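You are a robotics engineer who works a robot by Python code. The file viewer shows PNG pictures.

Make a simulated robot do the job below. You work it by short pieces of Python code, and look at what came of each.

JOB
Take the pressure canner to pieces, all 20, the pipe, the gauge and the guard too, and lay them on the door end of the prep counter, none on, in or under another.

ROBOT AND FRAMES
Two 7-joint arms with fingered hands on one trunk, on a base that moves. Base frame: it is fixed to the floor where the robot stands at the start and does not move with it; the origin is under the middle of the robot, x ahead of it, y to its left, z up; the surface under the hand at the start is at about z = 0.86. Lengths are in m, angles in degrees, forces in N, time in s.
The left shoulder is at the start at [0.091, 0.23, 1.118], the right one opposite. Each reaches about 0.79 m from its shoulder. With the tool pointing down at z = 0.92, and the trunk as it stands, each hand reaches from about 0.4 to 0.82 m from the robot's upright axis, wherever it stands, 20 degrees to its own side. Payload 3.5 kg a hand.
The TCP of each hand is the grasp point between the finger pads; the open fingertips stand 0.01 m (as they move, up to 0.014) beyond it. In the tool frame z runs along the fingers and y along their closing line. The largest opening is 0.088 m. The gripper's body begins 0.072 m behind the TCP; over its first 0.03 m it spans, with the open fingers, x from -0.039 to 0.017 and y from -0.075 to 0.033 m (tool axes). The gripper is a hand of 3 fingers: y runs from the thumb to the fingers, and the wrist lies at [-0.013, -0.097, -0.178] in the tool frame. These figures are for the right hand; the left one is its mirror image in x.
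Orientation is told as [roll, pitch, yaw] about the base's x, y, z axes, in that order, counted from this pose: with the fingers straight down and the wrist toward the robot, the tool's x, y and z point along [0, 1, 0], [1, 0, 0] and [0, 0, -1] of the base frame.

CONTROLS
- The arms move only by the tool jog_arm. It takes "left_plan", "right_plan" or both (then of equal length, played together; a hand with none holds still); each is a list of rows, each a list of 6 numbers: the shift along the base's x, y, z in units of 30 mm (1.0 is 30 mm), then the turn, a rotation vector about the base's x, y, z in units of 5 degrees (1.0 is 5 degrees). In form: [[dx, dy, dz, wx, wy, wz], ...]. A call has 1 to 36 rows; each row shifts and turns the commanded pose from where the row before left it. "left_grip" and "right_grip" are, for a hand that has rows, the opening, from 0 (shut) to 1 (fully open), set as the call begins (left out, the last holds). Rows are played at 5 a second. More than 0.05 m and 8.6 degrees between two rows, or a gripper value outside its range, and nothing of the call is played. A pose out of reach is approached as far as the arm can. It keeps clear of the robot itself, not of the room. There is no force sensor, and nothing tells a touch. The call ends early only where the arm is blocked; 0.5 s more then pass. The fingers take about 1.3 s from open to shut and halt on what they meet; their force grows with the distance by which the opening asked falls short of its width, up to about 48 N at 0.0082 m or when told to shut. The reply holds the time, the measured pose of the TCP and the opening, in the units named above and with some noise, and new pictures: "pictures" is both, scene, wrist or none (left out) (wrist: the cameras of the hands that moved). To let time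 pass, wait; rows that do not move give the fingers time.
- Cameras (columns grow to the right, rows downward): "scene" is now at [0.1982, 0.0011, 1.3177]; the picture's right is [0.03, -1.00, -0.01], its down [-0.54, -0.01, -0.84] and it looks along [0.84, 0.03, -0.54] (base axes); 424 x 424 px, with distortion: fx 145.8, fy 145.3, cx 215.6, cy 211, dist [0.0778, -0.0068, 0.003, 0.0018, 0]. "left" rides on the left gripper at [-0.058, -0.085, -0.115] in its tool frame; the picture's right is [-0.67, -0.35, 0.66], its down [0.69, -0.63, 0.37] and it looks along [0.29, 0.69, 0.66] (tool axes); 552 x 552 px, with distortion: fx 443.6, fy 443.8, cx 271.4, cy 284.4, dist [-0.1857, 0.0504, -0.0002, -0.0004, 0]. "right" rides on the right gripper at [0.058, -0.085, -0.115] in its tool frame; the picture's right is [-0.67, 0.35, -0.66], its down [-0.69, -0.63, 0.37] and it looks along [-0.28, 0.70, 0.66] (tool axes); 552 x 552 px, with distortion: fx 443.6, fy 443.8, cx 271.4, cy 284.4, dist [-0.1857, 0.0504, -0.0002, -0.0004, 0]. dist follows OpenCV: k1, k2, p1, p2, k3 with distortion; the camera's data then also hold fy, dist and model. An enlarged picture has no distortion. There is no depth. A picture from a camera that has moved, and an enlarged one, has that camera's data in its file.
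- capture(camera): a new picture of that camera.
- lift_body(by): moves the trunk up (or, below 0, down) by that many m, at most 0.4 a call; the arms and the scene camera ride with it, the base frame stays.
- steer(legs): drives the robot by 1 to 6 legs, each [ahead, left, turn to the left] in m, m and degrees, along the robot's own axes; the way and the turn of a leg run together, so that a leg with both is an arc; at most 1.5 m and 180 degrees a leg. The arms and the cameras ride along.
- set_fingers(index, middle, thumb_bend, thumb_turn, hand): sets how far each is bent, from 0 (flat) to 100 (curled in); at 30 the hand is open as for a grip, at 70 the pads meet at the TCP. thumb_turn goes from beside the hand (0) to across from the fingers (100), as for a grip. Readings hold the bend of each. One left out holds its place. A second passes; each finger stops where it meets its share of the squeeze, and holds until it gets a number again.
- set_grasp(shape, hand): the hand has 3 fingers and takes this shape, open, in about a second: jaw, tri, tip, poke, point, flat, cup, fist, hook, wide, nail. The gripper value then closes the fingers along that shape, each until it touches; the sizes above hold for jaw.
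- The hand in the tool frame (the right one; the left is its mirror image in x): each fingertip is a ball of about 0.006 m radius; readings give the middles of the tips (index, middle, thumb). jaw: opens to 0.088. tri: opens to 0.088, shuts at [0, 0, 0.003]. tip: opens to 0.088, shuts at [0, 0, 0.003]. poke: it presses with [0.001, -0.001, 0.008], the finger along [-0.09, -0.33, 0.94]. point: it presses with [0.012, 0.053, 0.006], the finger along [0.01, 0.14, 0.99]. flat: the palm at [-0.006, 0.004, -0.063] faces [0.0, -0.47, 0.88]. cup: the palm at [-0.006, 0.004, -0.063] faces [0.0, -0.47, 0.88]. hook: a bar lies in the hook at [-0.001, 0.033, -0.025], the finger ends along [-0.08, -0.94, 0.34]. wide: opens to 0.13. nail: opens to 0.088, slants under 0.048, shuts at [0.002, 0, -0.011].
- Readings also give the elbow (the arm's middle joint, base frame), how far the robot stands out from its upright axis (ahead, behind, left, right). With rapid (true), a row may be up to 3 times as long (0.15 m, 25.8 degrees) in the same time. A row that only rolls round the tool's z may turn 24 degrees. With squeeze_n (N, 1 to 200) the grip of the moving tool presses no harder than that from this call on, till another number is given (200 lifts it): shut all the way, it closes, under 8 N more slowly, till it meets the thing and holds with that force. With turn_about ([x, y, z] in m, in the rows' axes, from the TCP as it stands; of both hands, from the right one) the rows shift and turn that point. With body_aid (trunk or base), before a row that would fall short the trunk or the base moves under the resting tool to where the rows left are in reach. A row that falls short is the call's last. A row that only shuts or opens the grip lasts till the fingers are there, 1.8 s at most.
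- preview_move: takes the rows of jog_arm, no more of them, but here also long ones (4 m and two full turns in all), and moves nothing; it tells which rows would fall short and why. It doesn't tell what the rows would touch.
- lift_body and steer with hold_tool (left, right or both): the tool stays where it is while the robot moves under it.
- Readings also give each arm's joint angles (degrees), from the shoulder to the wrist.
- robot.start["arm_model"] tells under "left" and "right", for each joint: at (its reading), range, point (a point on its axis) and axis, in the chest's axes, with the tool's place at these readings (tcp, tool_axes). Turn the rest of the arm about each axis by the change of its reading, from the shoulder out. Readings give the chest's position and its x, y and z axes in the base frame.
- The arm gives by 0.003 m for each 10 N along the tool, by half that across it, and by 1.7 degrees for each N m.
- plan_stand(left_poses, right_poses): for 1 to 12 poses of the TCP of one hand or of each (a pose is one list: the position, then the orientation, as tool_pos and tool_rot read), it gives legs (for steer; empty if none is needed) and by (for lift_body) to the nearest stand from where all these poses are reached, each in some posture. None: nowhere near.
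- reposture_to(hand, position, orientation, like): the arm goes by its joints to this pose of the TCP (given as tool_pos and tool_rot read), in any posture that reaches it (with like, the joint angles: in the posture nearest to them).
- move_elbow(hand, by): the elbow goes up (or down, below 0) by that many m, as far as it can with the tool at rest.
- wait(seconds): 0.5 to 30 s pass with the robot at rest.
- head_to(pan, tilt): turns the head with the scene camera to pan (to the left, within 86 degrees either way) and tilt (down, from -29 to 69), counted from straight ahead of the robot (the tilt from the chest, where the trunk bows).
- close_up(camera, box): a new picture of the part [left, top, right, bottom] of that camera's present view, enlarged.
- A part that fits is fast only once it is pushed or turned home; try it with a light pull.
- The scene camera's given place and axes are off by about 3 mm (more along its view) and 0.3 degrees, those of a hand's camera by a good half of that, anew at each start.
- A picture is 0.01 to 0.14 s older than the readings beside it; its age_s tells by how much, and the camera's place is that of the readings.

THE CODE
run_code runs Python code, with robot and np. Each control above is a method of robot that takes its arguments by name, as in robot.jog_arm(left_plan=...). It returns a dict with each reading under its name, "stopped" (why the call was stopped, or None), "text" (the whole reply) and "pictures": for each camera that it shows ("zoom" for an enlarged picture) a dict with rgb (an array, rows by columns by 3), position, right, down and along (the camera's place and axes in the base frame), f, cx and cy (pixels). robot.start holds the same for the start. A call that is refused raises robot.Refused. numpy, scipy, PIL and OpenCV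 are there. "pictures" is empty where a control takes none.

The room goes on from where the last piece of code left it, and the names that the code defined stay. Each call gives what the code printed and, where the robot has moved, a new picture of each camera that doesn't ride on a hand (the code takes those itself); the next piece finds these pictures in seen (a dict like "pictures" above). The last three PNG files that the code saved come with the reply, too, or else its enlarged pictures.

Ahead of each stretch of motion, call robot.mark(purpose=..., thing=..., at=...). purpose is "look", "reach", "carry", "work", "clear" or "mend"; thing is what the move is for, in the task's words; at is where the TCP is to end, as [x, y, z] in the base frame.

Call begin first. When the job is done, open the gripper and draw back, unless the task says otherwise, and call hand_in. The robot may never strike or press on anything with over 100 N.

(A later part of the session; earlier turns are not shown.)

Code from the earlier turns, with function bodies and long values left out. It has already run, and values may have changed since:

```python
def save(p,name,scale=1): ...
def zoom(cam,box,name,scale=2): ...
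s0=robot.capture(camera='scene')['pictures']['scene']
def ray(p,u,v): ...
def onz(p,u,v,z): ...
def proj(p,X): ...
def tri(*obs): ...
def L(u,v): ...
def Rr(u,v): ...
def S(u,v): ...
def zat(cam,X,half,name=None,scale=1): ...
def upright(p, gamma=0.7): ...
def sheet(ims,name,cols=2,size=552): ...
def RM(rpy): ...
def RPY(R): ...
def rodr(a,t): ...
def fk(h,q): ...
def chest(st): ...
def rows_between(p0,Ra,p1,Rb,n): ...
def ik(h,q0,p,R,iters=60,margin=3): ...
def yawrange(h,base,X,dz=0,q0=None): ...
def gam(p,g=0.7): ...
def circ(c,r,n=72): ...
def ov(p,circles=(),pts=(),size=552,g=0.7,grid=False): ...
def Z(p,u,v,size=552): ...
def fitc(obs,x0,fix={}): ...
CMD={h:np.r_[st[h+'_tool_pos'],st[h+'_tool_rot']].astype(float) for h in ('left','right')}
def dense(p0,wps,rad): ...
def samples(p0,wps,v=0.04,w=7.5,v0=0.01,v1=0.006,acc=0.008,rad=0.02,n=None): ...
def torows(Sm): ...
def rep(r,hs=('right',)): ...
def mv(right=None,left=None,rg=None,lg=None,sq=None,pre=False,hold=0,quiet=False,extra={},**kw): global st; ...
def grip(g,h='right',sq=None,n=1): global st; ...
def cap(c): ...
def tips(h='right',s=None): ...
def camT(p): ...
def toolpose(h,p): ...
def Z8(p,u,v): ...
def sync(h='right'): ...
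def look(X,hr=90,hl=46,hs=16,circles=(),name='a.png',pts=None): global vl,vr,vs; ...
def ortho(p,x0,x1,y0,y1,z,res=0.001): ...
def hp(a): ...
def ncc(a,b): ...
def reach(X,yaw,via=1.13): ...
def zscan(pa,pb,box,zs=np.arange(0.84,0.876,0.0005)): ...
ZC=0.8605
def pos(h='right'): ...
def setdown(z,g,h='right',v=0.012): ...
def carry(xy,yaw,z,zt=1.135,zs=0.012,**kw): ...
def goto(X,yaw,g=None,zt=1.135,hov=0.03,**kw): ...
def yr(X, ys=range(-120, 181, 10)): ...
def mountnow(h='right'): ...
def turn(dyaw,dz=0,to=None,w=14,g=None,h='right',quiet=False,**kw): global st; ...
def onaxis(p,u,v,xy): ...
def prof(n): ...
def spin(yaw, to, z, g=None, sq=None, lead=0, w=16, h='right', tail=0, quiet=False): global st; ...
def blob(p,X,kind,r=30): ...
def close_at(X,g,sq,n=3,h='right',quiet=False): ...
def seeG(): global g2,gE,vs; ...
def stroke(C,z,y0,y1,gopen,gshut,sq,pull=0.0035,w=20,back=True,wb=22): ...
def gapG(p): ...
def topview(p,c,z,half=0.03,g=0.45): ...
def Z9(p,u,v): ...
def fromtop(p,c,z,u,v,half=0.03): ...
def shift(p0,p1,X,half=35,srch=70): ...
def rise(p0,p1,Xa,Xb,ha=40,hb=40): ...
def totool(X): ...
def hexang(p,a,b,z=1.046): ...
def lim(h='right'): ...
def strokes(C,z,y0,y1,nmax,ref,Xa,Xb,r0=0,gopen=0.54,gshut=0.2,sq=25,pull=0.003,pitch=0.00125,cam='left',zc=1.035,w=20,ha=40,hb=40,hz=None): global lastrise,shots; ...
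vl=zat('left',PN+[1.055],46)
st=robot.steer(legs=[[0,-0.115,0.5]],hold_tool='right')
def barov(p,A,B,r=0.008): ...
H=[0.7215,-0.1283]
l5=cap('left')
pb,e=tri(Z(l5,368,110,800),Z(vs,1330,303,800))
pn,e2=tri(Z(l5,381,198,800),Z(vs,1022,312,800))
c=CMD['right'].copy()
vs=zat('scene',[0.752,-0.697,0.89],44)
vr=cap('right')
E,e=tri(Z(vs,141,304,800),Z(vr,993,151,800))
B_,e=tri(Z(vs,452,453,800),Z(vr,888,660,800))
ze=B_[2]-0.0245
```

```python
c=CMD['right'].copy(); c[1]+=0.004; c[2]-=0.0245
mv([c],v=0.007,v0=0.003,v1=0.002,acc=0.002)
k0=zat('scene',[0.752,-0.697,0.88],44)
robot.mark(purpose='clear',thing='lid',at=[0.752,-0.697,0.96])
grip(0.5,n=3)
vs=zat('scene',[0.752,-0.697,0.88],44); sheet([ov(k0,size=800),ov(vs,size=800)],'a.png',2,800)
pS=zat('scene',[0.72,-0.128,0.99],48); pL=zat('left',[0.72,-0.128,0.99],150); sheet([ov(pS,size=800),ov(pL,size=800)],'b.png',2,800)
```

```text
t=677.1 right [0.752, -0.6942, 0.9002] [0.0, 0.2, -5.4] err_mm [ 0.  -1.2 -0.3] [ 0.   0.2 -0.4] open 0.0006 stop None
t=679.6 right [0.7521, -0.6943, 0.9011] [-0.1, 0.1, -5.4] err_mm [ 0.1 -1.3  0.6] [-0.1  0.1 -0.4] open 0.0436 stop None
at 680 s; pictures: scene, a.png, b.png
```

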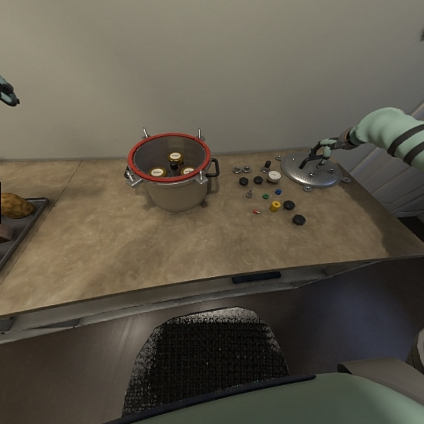

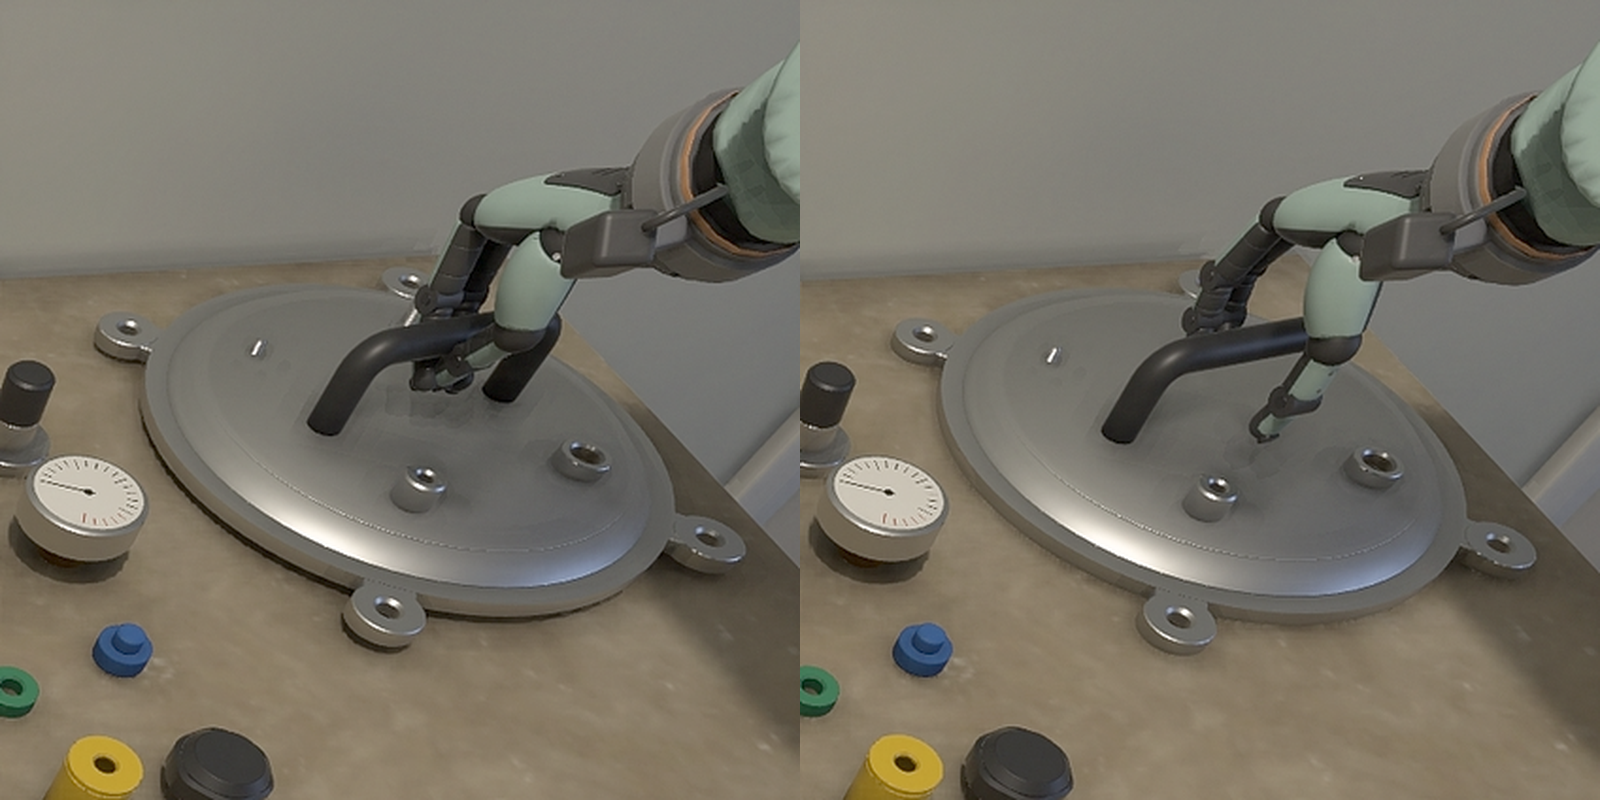

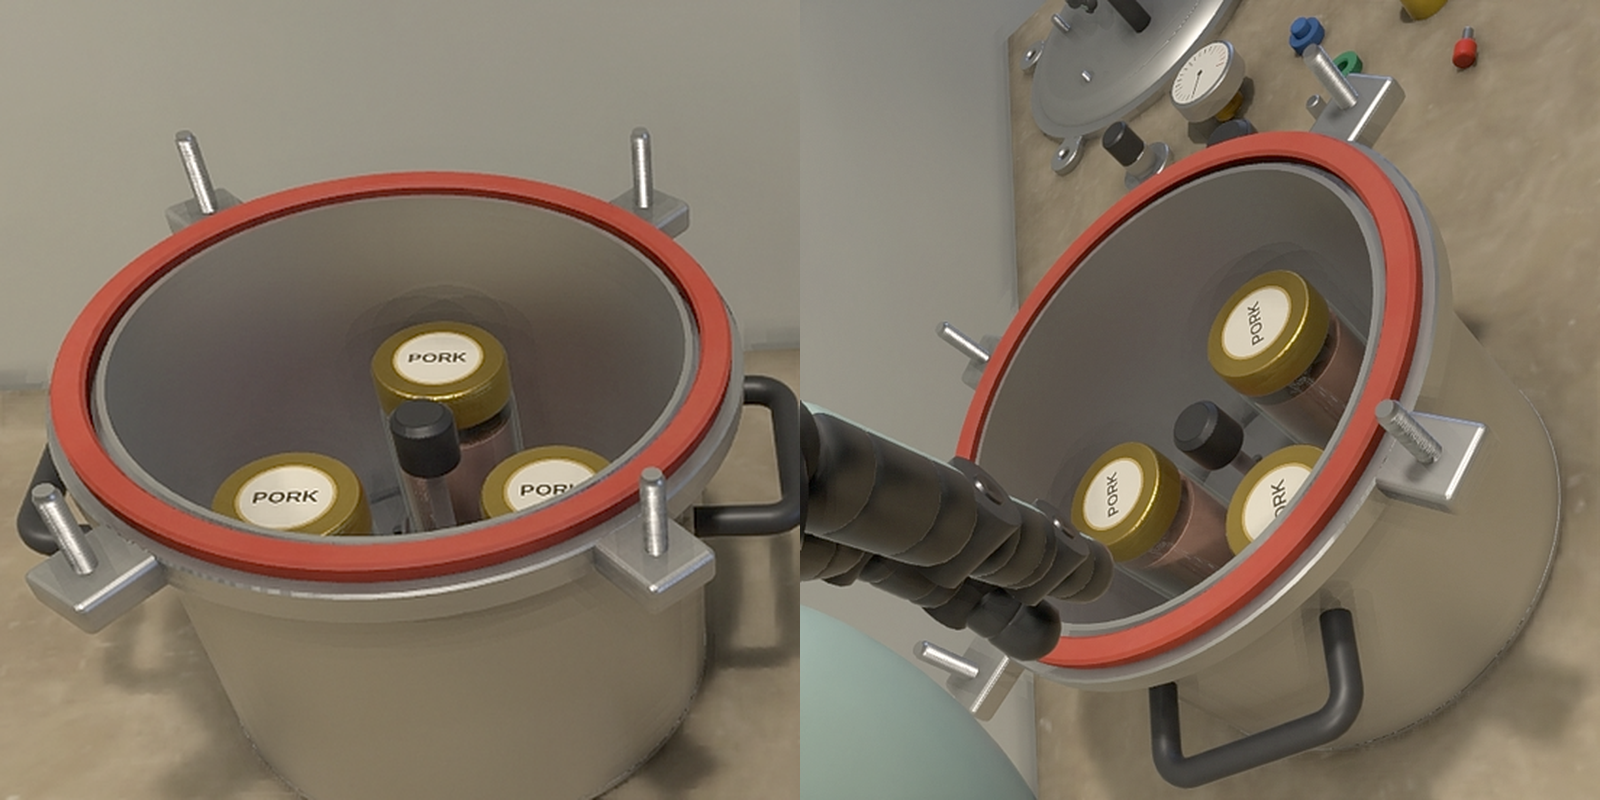

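```python
def Z8(p,u,v): return Z(p,u,v,800)
oS=[Z8(pS,*a) for a in [(52,390),(110,283),(250,200),(420,171),(590,200),(700,275),(733,345),(700,440),(560,535),(380,568),(200,545),(90,480)]]
iS=[Z8(pS,*a) for a in [(82,385),(130,293),(260,213),(420,185),(580,212),(680,283),(703,345),(670,430),(540,515),(380,543),(215,520),(115,462)]]
oL=[Z8(pL,*a) for a in [(965,420),(1040,290),(1160,175),(1290,131),(1385,180),(1417,290),(1385,420),(1300,545),(1180,635),(1080,664)]]
print('outer S',fitc(oS,[0.72,-0.13,1.016,0.115],{2:1.016}),'inner S',fitc(iS,[0.72,-0.13,1.016,0.105],{2:1.016}))
print('outer L',fitc(oL,[0.72,-0.13,1.02,0.115],{2:1.020}))
print('both',fitc(oS+oL,[0.72,-0.13,1.02,0.115]))
for nm,a,b in [('NL',(44,490),(1386,408)),('NR',(652,474),(1312,52)),('FL',(182,135),(922,649)),('FR',(640,132),(944,329)),('post',(422,417),(1196,420)),('jarF',(438,358),(1112,492)),('jarL',(284,497),(1277,495)),('jarR',(552,490),(1253,321))]:
    print(nm,tri(Z8(pS,*a),Z8(pL,*b)))
a=zat('left',[0.733,-0.019,1.015],46); b=zat('scene',[0.612,-0.117,1.015],14); c_=zat('left',[0.612,-0.117,1.015],46)
sheet([ov(a),ov(b),ov(c_)],'a.png',3)
```

```text
outer S (array([ 0.7167, -0.1345,  1.016 ,  0.1144]), 0.0026) inner S (array([ 0.7171, -0.1344,  1.016 ,  0.1042]), 0.0016)
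outer L (array([ 0.7194, -0.1254,  1.02  ,  0.1149]), 0.0022)
both (array([ 0.7228, -0.1341,  1.0125,  0.1169]), 0.0047)
NL (array([ 0.6293, -0.0363,  1.0349]), [0.0001, 0.0001])
NR (array([ 0.6089, -0.2083,  1.036 ]), [0.0003, 0.0003])
FL (array([ 0.8375, -0.0579,  1.0338]), [0.0009, 0.0009])
FR (array([ 0.8167, -0.2315,  1.034 ]), [0.0007, 0.0007])
post (array([ 0.7216, -0.1345,  0.982 ]), [0.0006, 0.0006])
jarF (array([ 0.7793, -0.14  ,  0.9685]), [0.0013, 0.0013])
jarL (array([ 0.6983, -0.0829,  0.9717]), [0.0018, 0.0018])
jarR (array([ 0.6893, -0.1786,  0.9696]), [0.0014, 0.0014])
at 680 s; pictures: a.png
```

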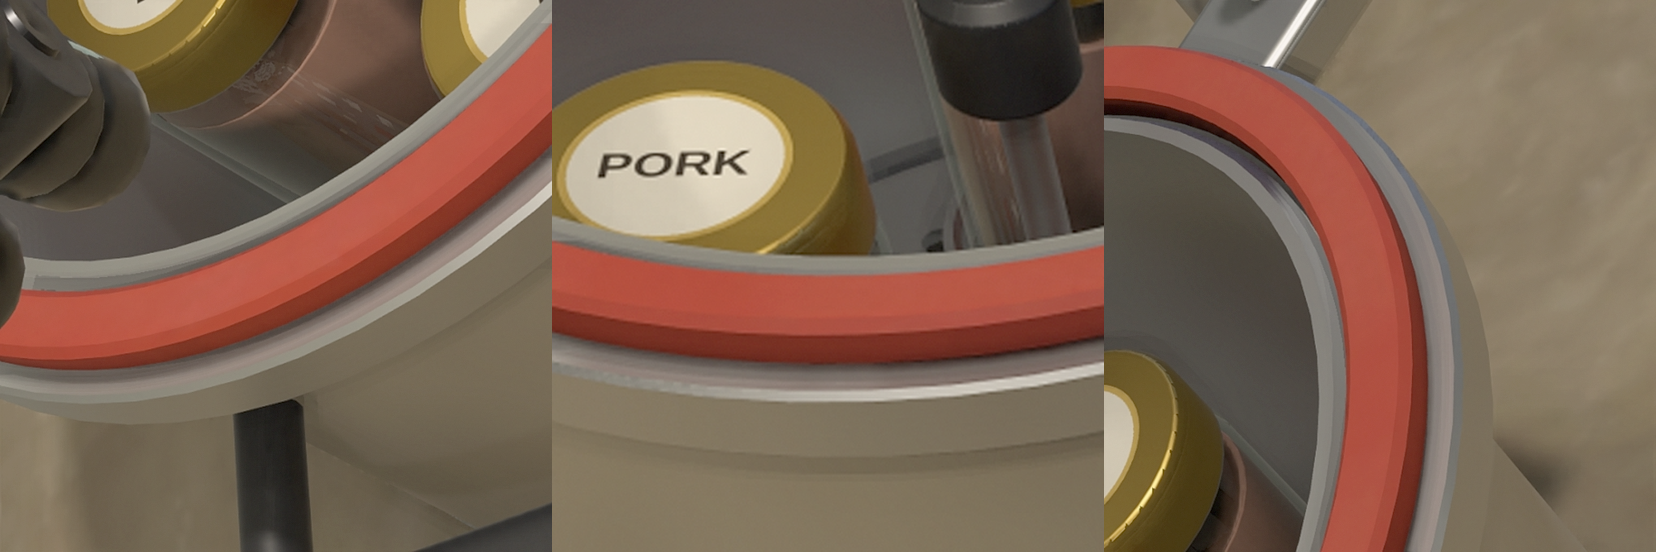

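```python
JL=[0.6975,-0.0775]
robot.mark(purpose='reach',thing='left jar',at=JL+[0.966])
sync(); c=CMD['right']
mv([[c[0],c[1],0.96,0,0,-5],[c[0]-0.01,c[1]+0.08,1.085,0,0,0],[0.70,-0.12,1.09,0,0,20],JL+[1.03,0,0,23]],rad=[0.02,(0.1,0.12),(0.05,0.04)],rg=0.78)
vr=cap('right'); z1=zat('right',[0.7215,-0.11,0.96],170)
sheet([ov(vr,size=800),ov(z1,size=800),topview(vr,[0.7215,-0.1285],0.972,0.11,0.6).resize((800,800)),ov(zat('left',JL+[0.97],100),size=800)],'a.png',2,800)
```

```text
t=685.3 right [0.6989, -0.0773, 1.0303] [0.5, 0.2, 22.7] err_mm [1.4 0.2 0.3] [ 0.5  0.2 -0.3] open 0.0701 stop None
at 685 s; pictures: scene, a.png
```

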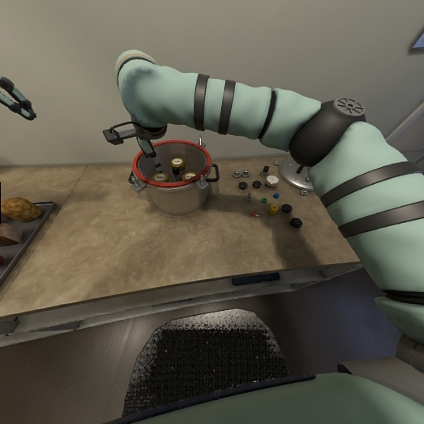

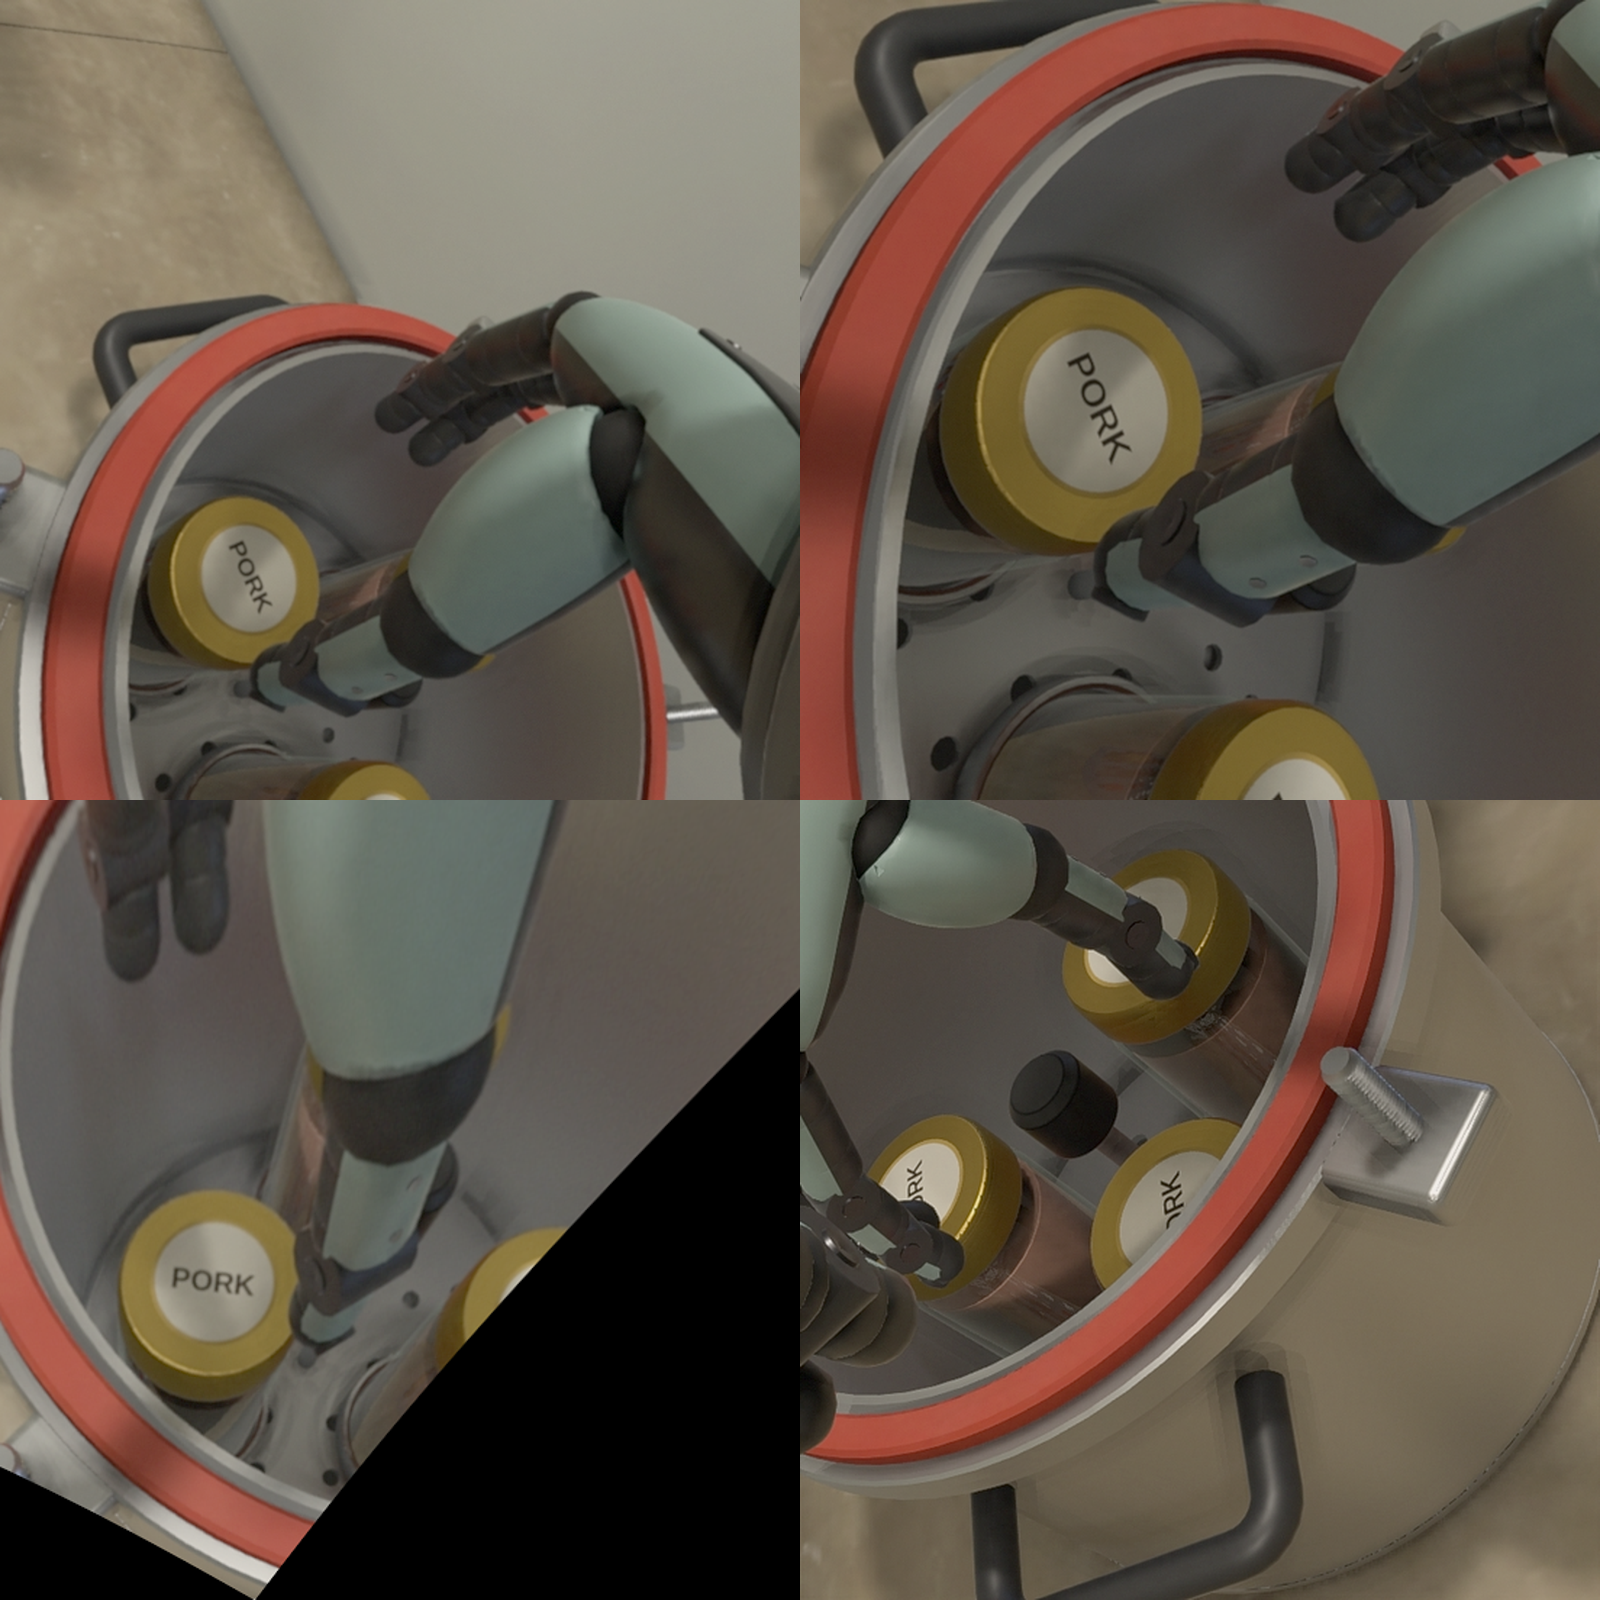

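```python
X,e=tri(Z8(z1,1095,410),Z8(pL,1277,495)); print(X,e,tri(Z8(z1,1095,410),Z8(pS,284,497)))
JL=[0.6988,-0.0772]; yaw=23
def tcp_for(C,yaw,xo=-0.001): 
    return [C[0]+xo*np.sin(np.radians(yaw)),C[1]-xo*np.cos(np.radians(yaw))]
T_=tcp_for(JL,yaw); sync()
mv([T_+[0.966,0,0,yaw]],v=0.02)
k0=zat('right',JL+[0.965],150)
close_at(T_+[0.966],0.42,24); print(st['right_fingertips'])
robot.mark(purpose='carry',thing='left jar',at=[0.475,0.025,0.955])
c=CMD['right'].copy(); c[2]+=0.03
mv([c],v=0.012,v0=0.003); print(st['right_fingertips'])
look(JL+[0.98],hr=170,hl=100,hs=30); sheet([ov(k0),ov(vr),ov(vl),ov(vs)],'a.png',2)
```

```text
[ 0.6946 -0.0764  0.9804] [0.0012, 0.0012] (array([ 0.7036, -0.0793,  0.9644]), [0.0014, 0.0014])
t=686.7 right [0.6974, -0.0753, 0.965] [0.5, 0.2, 22.7] err_mm [-1.  1. -1.] [ 0.5  0.2 -0.3] open 0.0701 stop None
t=688.6 right [0.6981, -0.0746, 0.9664] [0.5, 0.2, 22.7] err_mm [-0.3  1.7  0.4] [ 0.5  0.2 -0.3] open 0.0424 stop None
[[0.0053, 0.0267, 0.0027], [-0.0088, 0.0282, 0.0039], [0.0012, -0.031, 0.0035]]
t=690.4 right [0.6978, -0.0759, 0.9968] [0.5, 0.2, 22.7] err_mm [-0.6  0.4  0.8] [ 0.5  0.2 -0.3] open 0.0411 stop None
[[0.0053, 0.0267, 0.0027], [-0.0088, 0.0282, 0.0039], [0.0001, -0.0314, 0.0034]]
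at 690 s; pictures: scene, a.png
```

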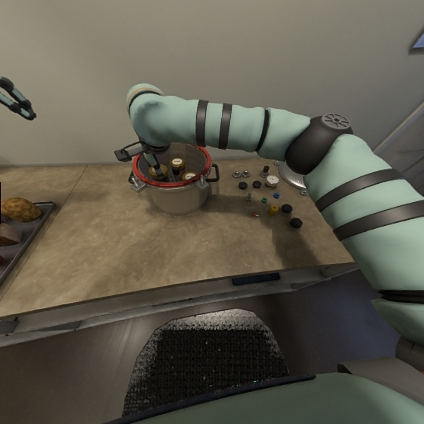

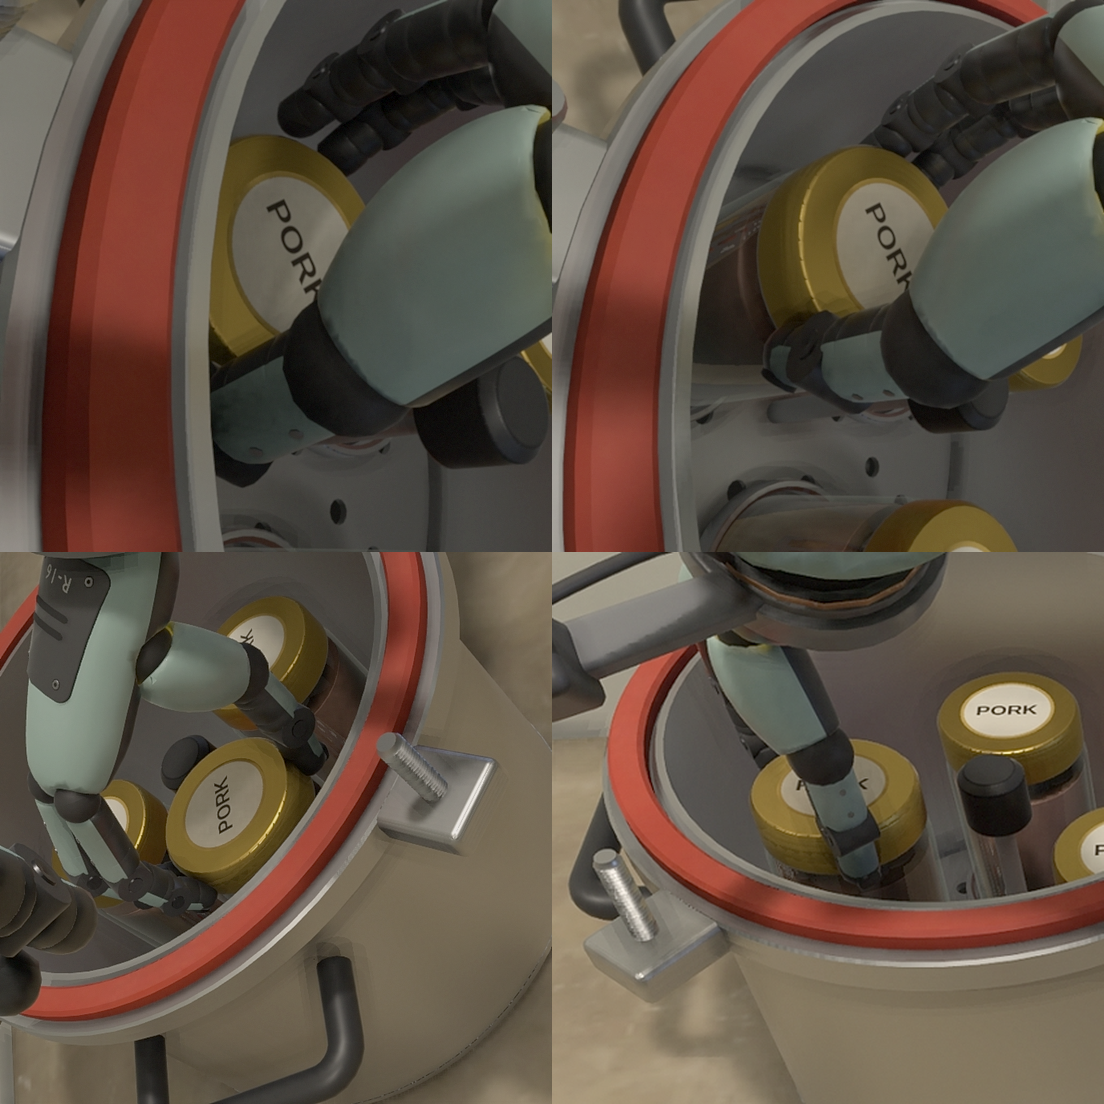

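```python
c=CMD['right'].copy(); c[2]=1.145
mv([c],v=0.03,v0=0.006); print(st['right_fingertips'])
vs=zat('scene',JL+[1.07],50); vl=zat('left',JL+[1.07],150); vr=cap('right')
sheet([ov(vs,size=800),ov(vl,size=800),ov(vr,size=800)],'a.png',2,800)
for tgt,yw in (([0.475,0.025],45),([0.475,-0.045],50),([0.475,-0.115],55)):
    mv([[0.60,-0.10,1.145,0,0,35],tgt+[1.11,0,0,yw],tgt+[0.955,0,0,yw]],rad=[0.05,(0.04,0.08)],pre=True)
```

```text
t=692.4 right [0.6978, -0.0749, 1.1478] [0.2, 0.2, 22.9] err_mm [-0.6  1.4  2.8] [ 0.2  0.2 -0.1] open 0.0406 stop None
[[0.0053, 0.0267, 0.0027], [-0.0088, 0.0282, 0.0039], [0.0001, -0.0314, 0.0034]]
14 rows every row is in reach
right fingertips at the last pose, as now bent (base frame): [[0.49, 0.048, 0.953], [0.502, 0.039, 0.952], [0.453, 0.003, 0.953]]
13 rows every row is in reach
right fingertips at the last pose, as now bent (base frame): [[0.488, -0.021, 0.953], [0.501, -0.029, 0.952], [0.455, -0.068, 0.952]]
13 rows every row is in reach
right fingertips at the last pose, as now bent (base frame): [[0.486, -0.09, 0.953], [0.499, -0.097, 0.952], [0.457, -0.14, 0.953]]
at 692 s; pictures: scene, a.png
```

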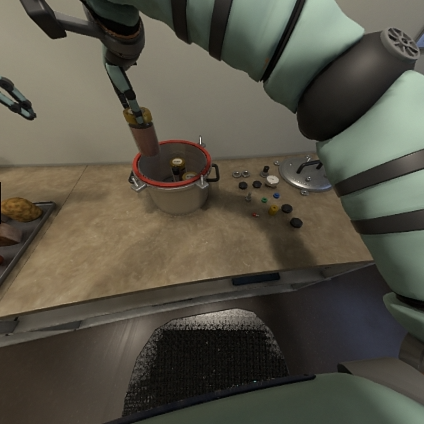

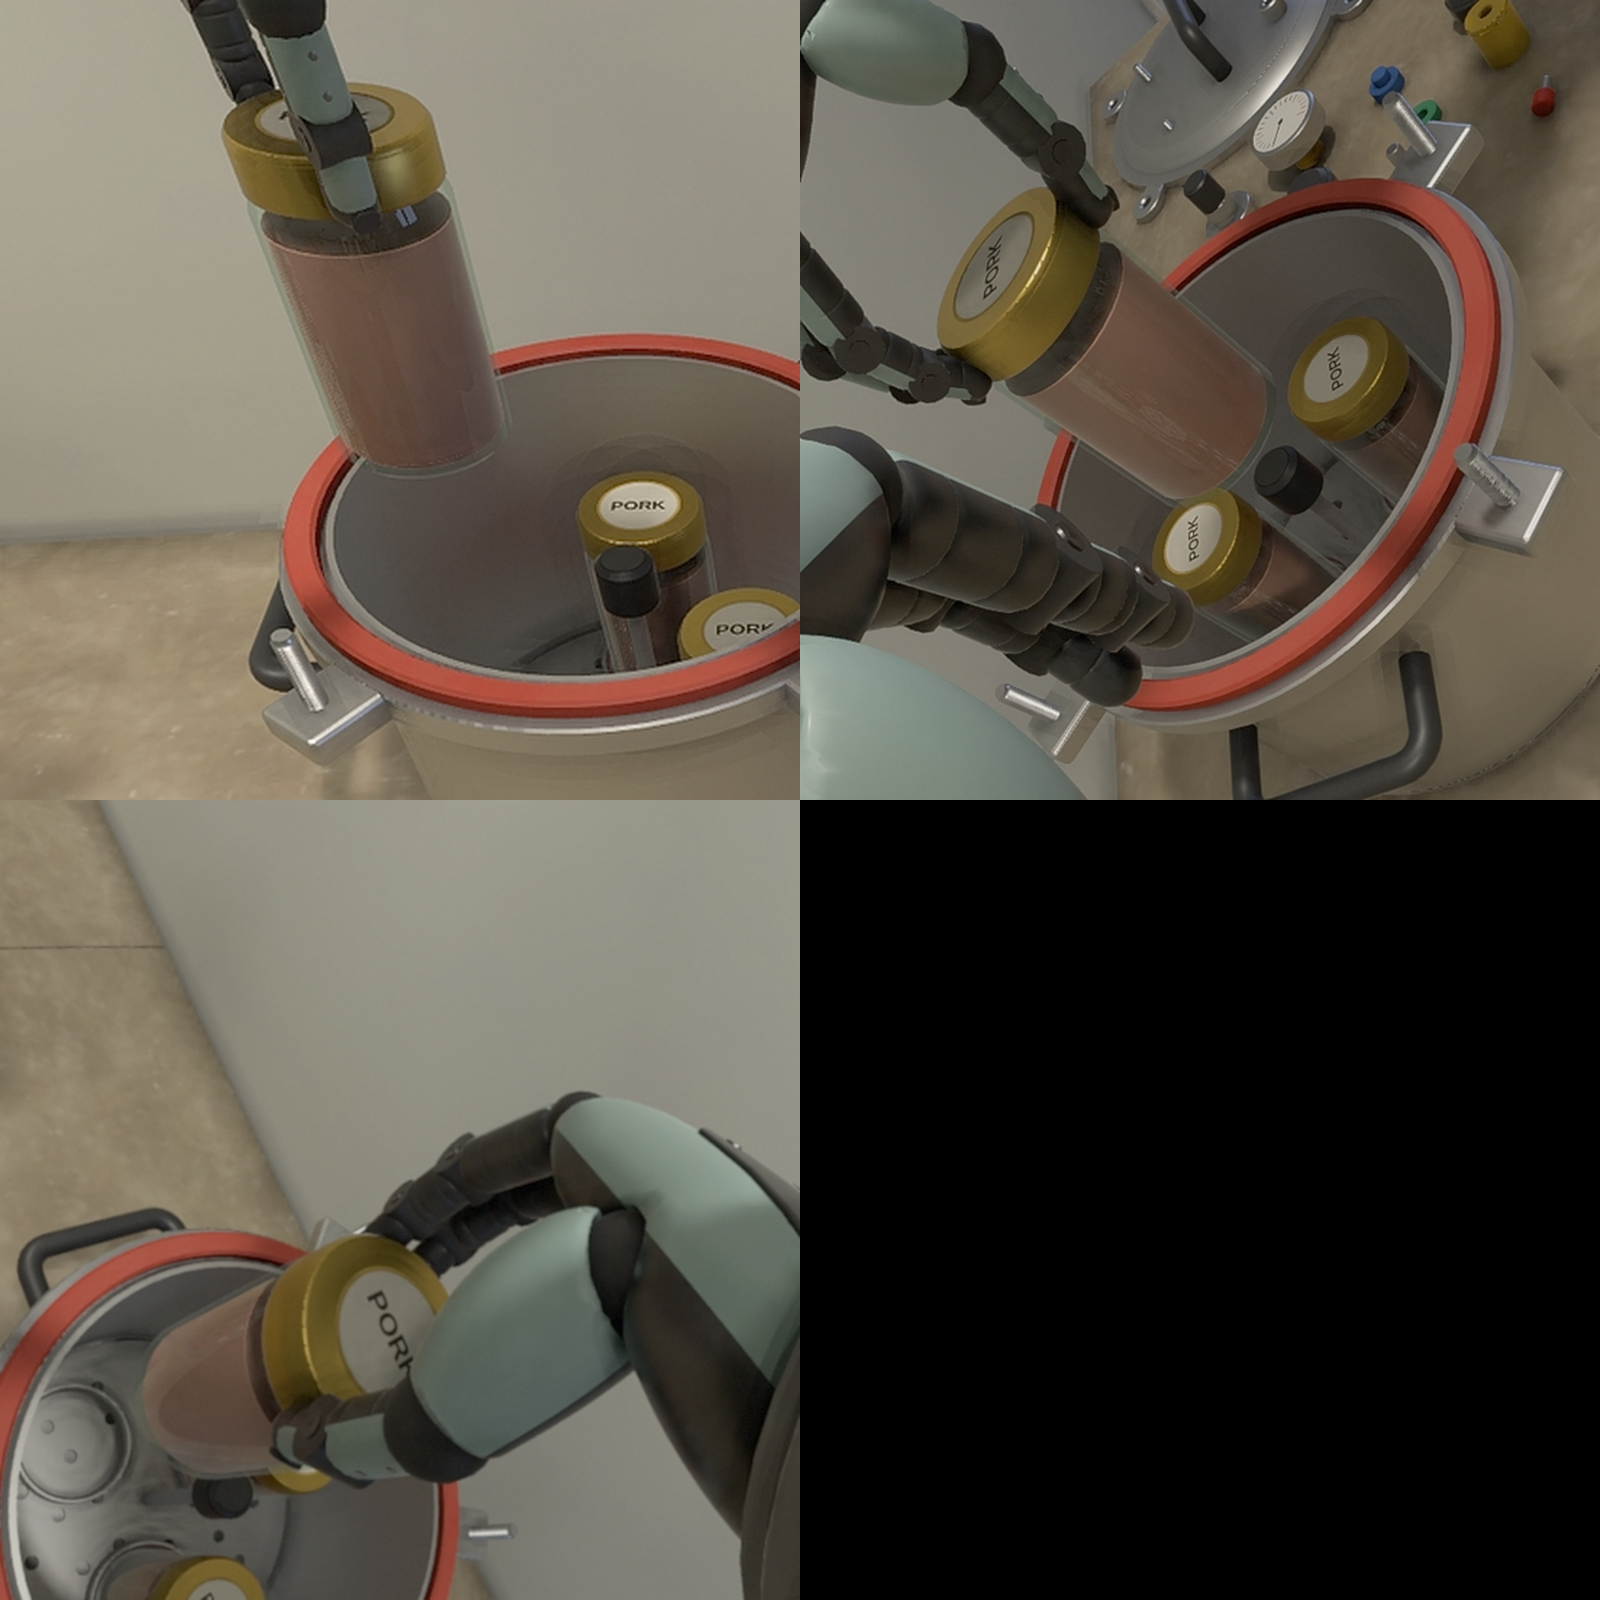

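```python
top,e=tri(Z8(vs,325,118),Z8(vl,993,267)); print('top',top,e,pos())
print('bottom S',fitc([Z8(vs,*a) for a in [(425,477),(490,458),(365,468)]],[top[0],top[1],1.05,0.026],{0:top[0],1:top[1],3:0.026}))
print('bottom L',fitc([Z8(vl,*a) for a in [(1250,470),(1272,420),(1205,503)]],[top[0],top[1],1.05,0.026],{0:top[0],1:top[1],3:0.026}))
print('top L',onaxis(*Z8(vl,993,267),pos()),'bottom L',fitc([Z8(vl,*a) for a in [(1250,470),(1272,420),(1205,503)]],[0,0,1.05,0.026],{0:pos()[0]-0.002,1:pos()[1]-0.002,3:0.026}))
rk=vr
print('rack edge',fitc([Z8(vr,*a) for a in [(60,1345),(130,1338),(285,1530),(272,1575)]],[0.7215,-0.1285,0.875,0.09],{0:0.7215,1:-0.1285,2:0.875}), 'socket',onz(*Z8(vr,75,1445),0.875),onz(*Z8(vr,75,1445),0.88))
```

```text
top [ 0.7033 -0.0841  1.1513] [0.0022, 0.0022] [ 0.6978 -0.0749  1.1478]
bottom S (array([ 0.7033, -0.0841,  1.0541,  0.026 ]), 0.0018)
bottom L (array([ 0.7033, -0.0841,  1.0552,  0.026 ]), 0.001)
top L [ 0.6986 -0.0745  1.158 ] bottom L (array([ 0.6958, -0.0769,  1.0631,  0.026 ]), 0.0029)
rack edge (array([ 0.7215, -0.1285,  0.875 ,  0.0989]), 0.0041) socket [ 0.7026 -0.0797  0.875 ] [ 0.7013 -0.0794  0.88  ]
at 692 s; pictures: none, as the robot has not moved
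```

```python
sync()
mv([[0.58,-0.075,1.147,0,0,33],[0.475,0.02,1.11,0,0,45],[0.475,0.02,0.960,0,0,45]],rad=[0.05,(0.04,0.08)],v=0.03,acc=0.005,v1=0.006); print(st['right_fingertips'])
k0=zat('scene',[0.475,0.02,0.90],36)
c=CMD['right'].copy(); c[2]+=0.9475-pos()[2]
mv([c],v=0.005,v0=0.003,v1=0.002); print(st['right_fingertips'])
vs=zat('scene',[0.475,0.02,0.90],36); vr=zat('right',[0.475,0.02,0.93],170)
sheet([ov(k0),ov(vs),ov(vr)],'a.png',3)
```

```text
t=696.1 right [0.4745, 0.0175, 0.957] [0.2, -0.2, 44.8] err_mm [-0.5 -2.5 -3. ] [ 0.2 -0.2 -0.2] open 0.0409 stop None
[[0.006, 0.0254, 0.0027], [-0.0097, 0.0286, 0.0033], [0.0001, -0.0307, 0.0018]]
t=697.1 right [0.4734, 0.0196, 0.9489] [0.1, -0.2, 44.8] err_mm [-1.6 -0.4 -1.6] [ 0.1 -0.2 -0.2] open 0.0413 stop None
[[0.0051, 0.0258, 0.004], [-0.0108, 0.0291, 0.003], [0.0001, -0.032, 0.0028]]
at 697 s; pictures: scene, a.png
```

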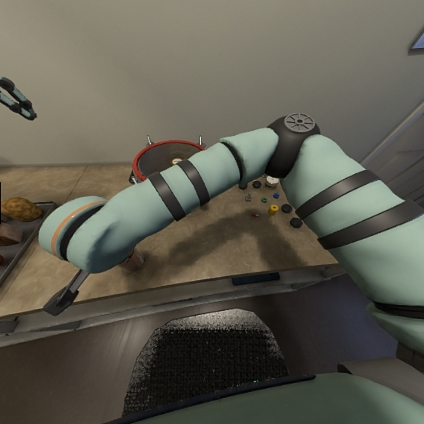

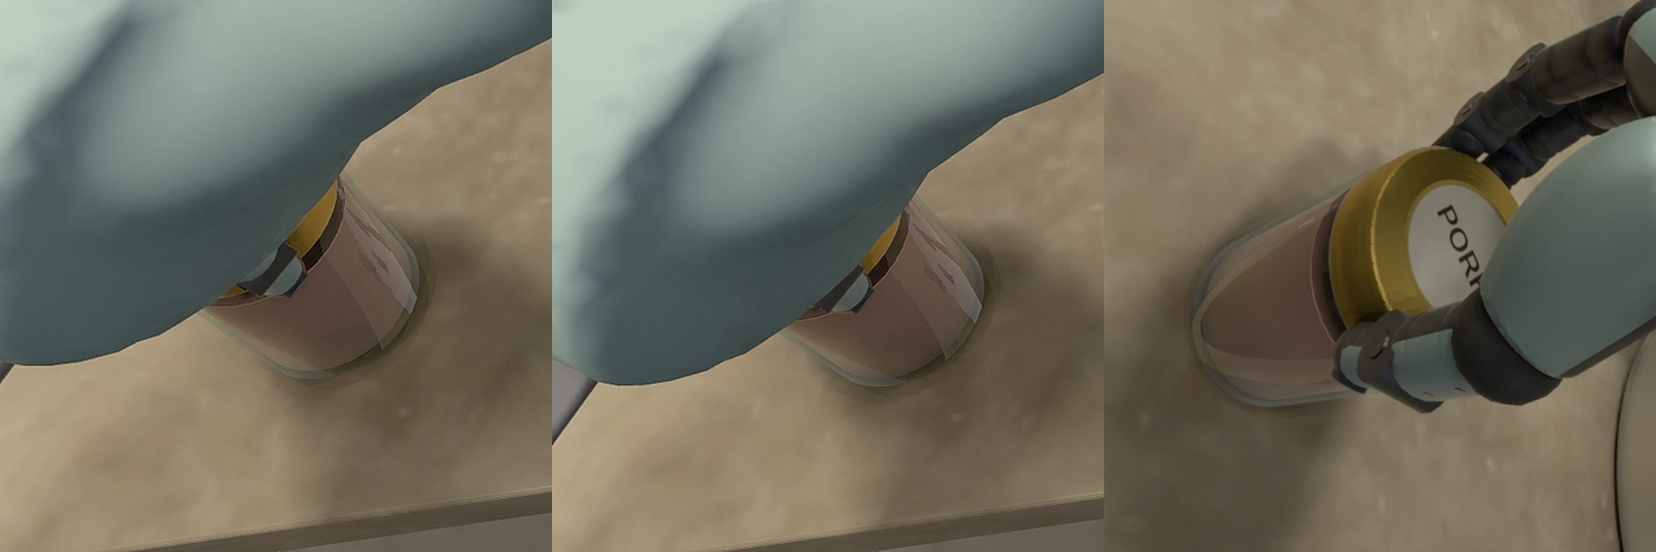

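```python
c=CMD['right'].copy(); c[2]-=0.0008
mv([c],rg=0.78,n=3)
v0=zat('right',[0.475,0.02,0.93],170)
JR=[0.6875,-0.1738]; yaw=-35
robot.mark(purpose='reach',thing='right jar',at=JR+[0.966])
sync(); c=CMD['right']
mv([[c[0],c[1],0.99,0,0,45],[0.52,-0.03,1.085,0,0,25],JR+[1.085,0,0,-28],JR+[1.01,0,0,yaw]],rad=[0.01,(0.06,0.06),(0.06,0.04)])
vr=cap('right')
sheet([ov(v0),ov(vr),topview(vr,JR,0.974,0.05,0.6)],'a.png',3)
```

```text
t=698.9 right [0.4758, 0.0188, 0.9476] [0.1, -0.2, 44.8] err_mm [ 0.8 -1.2 -2.1] [ 0.1 -0.2 -0.2] open 0.0693 stop None
t=702.6 right [0.6875, -0.1749, 1.0094] [0.0, 0.1, -35.0] err_mm [ 0.  -1.1 -0.6] [0.  0.1 0. ] open 0.0693 stop None
at 703 s; pictures: scene, a.png
```

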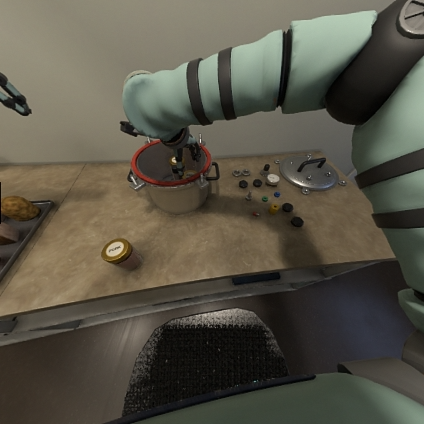

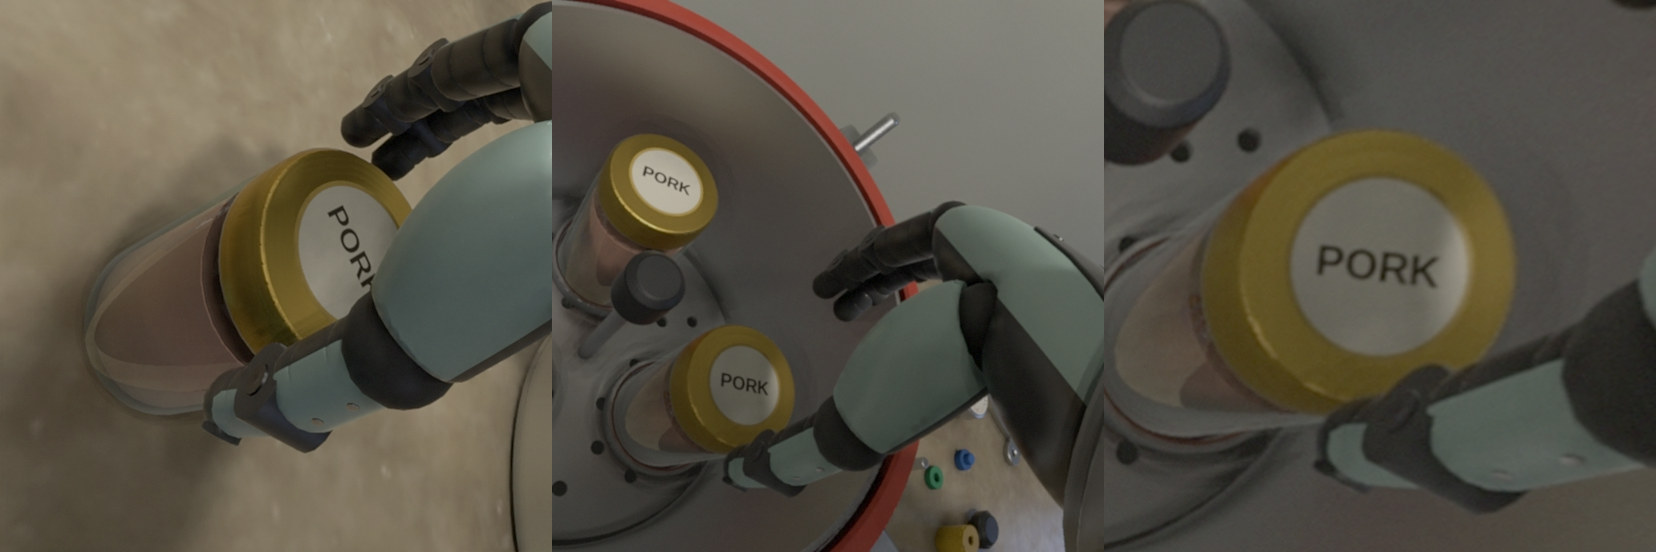

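```python
JF=onz(vr,115,181,0.974); print('jarF',JF,'post',tri((vr,107,281),Z8(pL,1196,420)),onz(vr,107,281,0.985)); rk2=vr
JR=[0.689,-0.1738]
T_=tcp_for(JR,yaw); sync()
mv([T_+[0.9665,0,0,yaw]],v=0.018)
close_at(T_+[0.9665],0.42,24); print(st['right_fingertips'])
assert 0.038<st['right_opening']<0.047
zg=pos()[2]
robot.mark(purpose='carry',thing='right jar',at=[0.472,-0.05,0.948])
c=CMD['right'].copy()
mv([[c[0],c[1],1.15,0,0,-30],[0.58,-0.115,1.15,0,0,15],[0.472,-0.052,1.11,0,0,45],[0.472,-0.052,0.960,0,0,48]],rad=[(0.025,0.03),0.05,(0.04,0.08)],v=0.03,acc=0.005,v0=0.004,v1=0.006); print(st['right_fingertips'])
assert 0.038<st['right_opening']<0.047
c=CMD['right'].copy(); c[2]+=zg-0.0190-pos()[2]
mv([c],v=0.005,v0=0.003,v1=0.002); print(st['right_fingertips'])
vr=zat('right',[0.472,-0.052,0.93],200); sheet([ov(vr)],'a.png',1)
```

```text
jarF [ 0.7741 -0.1361  0.974 ] post (array([ 0.7204, -0.1315,  0.9855]), [0.0001, 0.0001]) [ 0.7208 -0.1317  0.985 ]
t=703.7 right [0.6874, -0.1714, 0.9667] [0.0, 0.1, -35.0] err_mm [-2.2  1.6  0.2] [0.  0.1 0. ] open 0.0693 stop None
t=704.8 right [0.6894, -0.1733, 0.967] [0.0, 0.1, -35.0] err_mm [-0.2 -0.3  0.5] [0.  0.1 0. ] open 0.0465 stop None
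[[0.0047, 0.03, 0.0038], [-0.0096, 0.0315, 0.0032], [-0.0004, -0.0287, 0.0032]]
t=710.3 right [0.474, -0.0525, 0.9593] [0.1, 0.1, 48.0] err_mm [ 2.  -0.5 -0.7] [0.1 0.1 0. ] open 0.0418 stop None
[[0.0048, 0.0288, 0.0026], [-0.0085, 0.0298, 0.0033], [-0.0011, -0.0308, 0.0032]]
t=711.2 right [0.4728, -0.053, 0.9514] [0.0, 0.0, 48.2] err_mm [ 0.8 -1.   2.7] [0.  0.  0.2] open 0.0418 stop None
[[0.0048, 0.0288, 0.0026], [-0.0085, 0.0298, 0.0033], [-0.0007, -0.0302, 0.0031]]
at 711 s; pictures: scene, a.png
```

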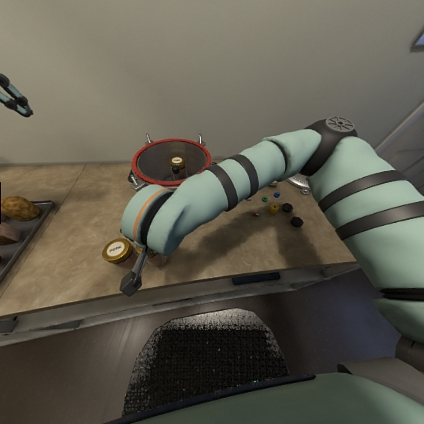

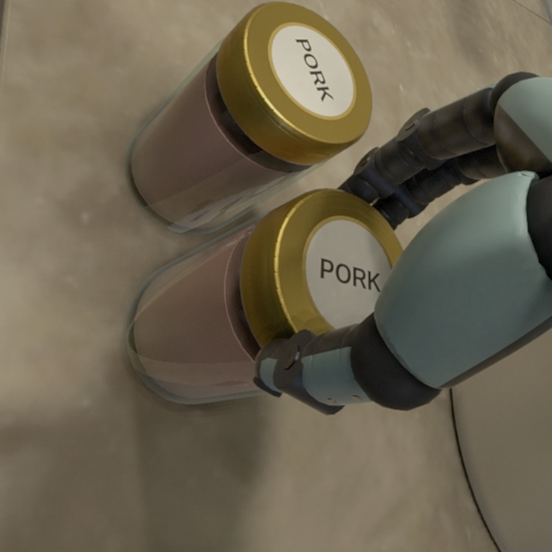

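```python
grip(0.74,n=3)
JF=[0.7755,-0.135]
sync(); c=CMD['right']
for yaw,roll in ((80,0),(80,-6),(80,-10),(74,-6),(74,-10)):
    print(yaw,roll)
    mv([[c[0],c[1],0.99,0,0,48],[0.53,-0.08,1.085,0,0,52],JF+[1.075,roll,0,yaw],JF+[0.9665,roll,0,yaw],JF+[1.06,roll,0,yaw],[0.76,-0.133,1.15,roll,0,yaw-25]],rad=[0.01,(0.06,0.06),(0.06,0.04),0.001,0.01],pre=True)
print(proj(s0,[[0.3962,-0.0169,1.3489],[0.3962,-0.0169,1.3289]])*2)
```

```text
t=712.7 right [0.4727, -0.0529, 0.9495] [0.0, 0.0, 47.9] err_mm [ 0.7 -0.9  0.8] [ 0.   0.  -0.1] open 0.0657 stop None
80 0
21 rows right hand would fall short: row 12, 16 (row 12: the arm is stretched; short by 0.023 m and 1.0 degrees; another posture of the arm reaches the last pose; with body_aid the robot looks for a place from which the rows are in reach)
right fingertips at the last pose, as now bent (base frame): [[0.779, -0.097, 1.145], [0.79, -0.106, 1.146], [0.738, -0.165, 1.147]]
80 -6
21 rows every row is in reach
right fingertips at the last pose, as now bent (base frame): [[0.779, -0.098, 1.145], [0.79, -0.106, 1.147], [0.738, -0.165, 1.147]]
80 -10
21 rows every row is in reach
right fingertips at the last pose, as now bent (base frame): [[0.78, -0.098, 1.145], [0.79, -0.106, 1.148], [0.738, -0.165, 1.147]]
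74 -6
21 rows every row is in reach
right fingertips at the last pose, as now bent (base frame): [[0.783, -0.1, 1.145], [0.793, -0.11, 1.147], [0.735, -0.162, 1.147]]
74 -10
21 rows every row is in reach
right fingertips at the last pose, as now bent (base frame): [[0.783, -0.1, 1.145], [0.793, -0.11, 1.148], [0.735, -0.163, 1.147]]
[[479.0447 149.9246]
 [475.2248 203.9898]]
at 713 s; pictures: scene
```

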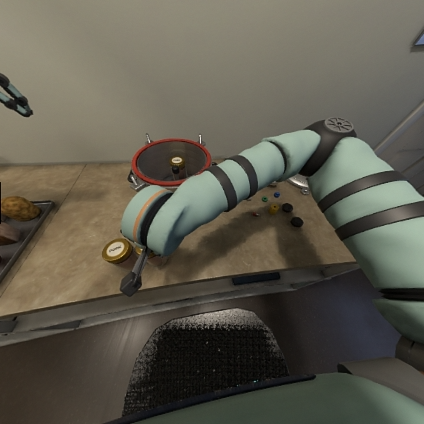

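```python
robot.mark(purpose='reach',thing='far jar',at=JF+[0.966])
yaw,roll=80,-8
mv([[c[0],c[1],0.99,0,0,48],[0.53,-0.08,1.085,0,0,52],JF+[1.075,roll,0,yaw],JF+[1.005,roll,0,yaw]],rad=[0.01,(0.06,0.06),(0.06,0.04)],rg=0.76,hold=0)
vr=cap('right')
sheet([ov(vr),topview(vr,JF,0.974,0.05,0.6),ov(zat('left',JF+[0.98],80))],'a.png',3)
```

```text
t=716.2 right [0.7767, -0.1336, 1.0043] [-7.8, 0.0, 80.0] err_mm [ 1.2  1.4 -0.7] [0.2 0.  0. ] open 0.0668 stop None
at 716 s; pictures: scene, a.png
```

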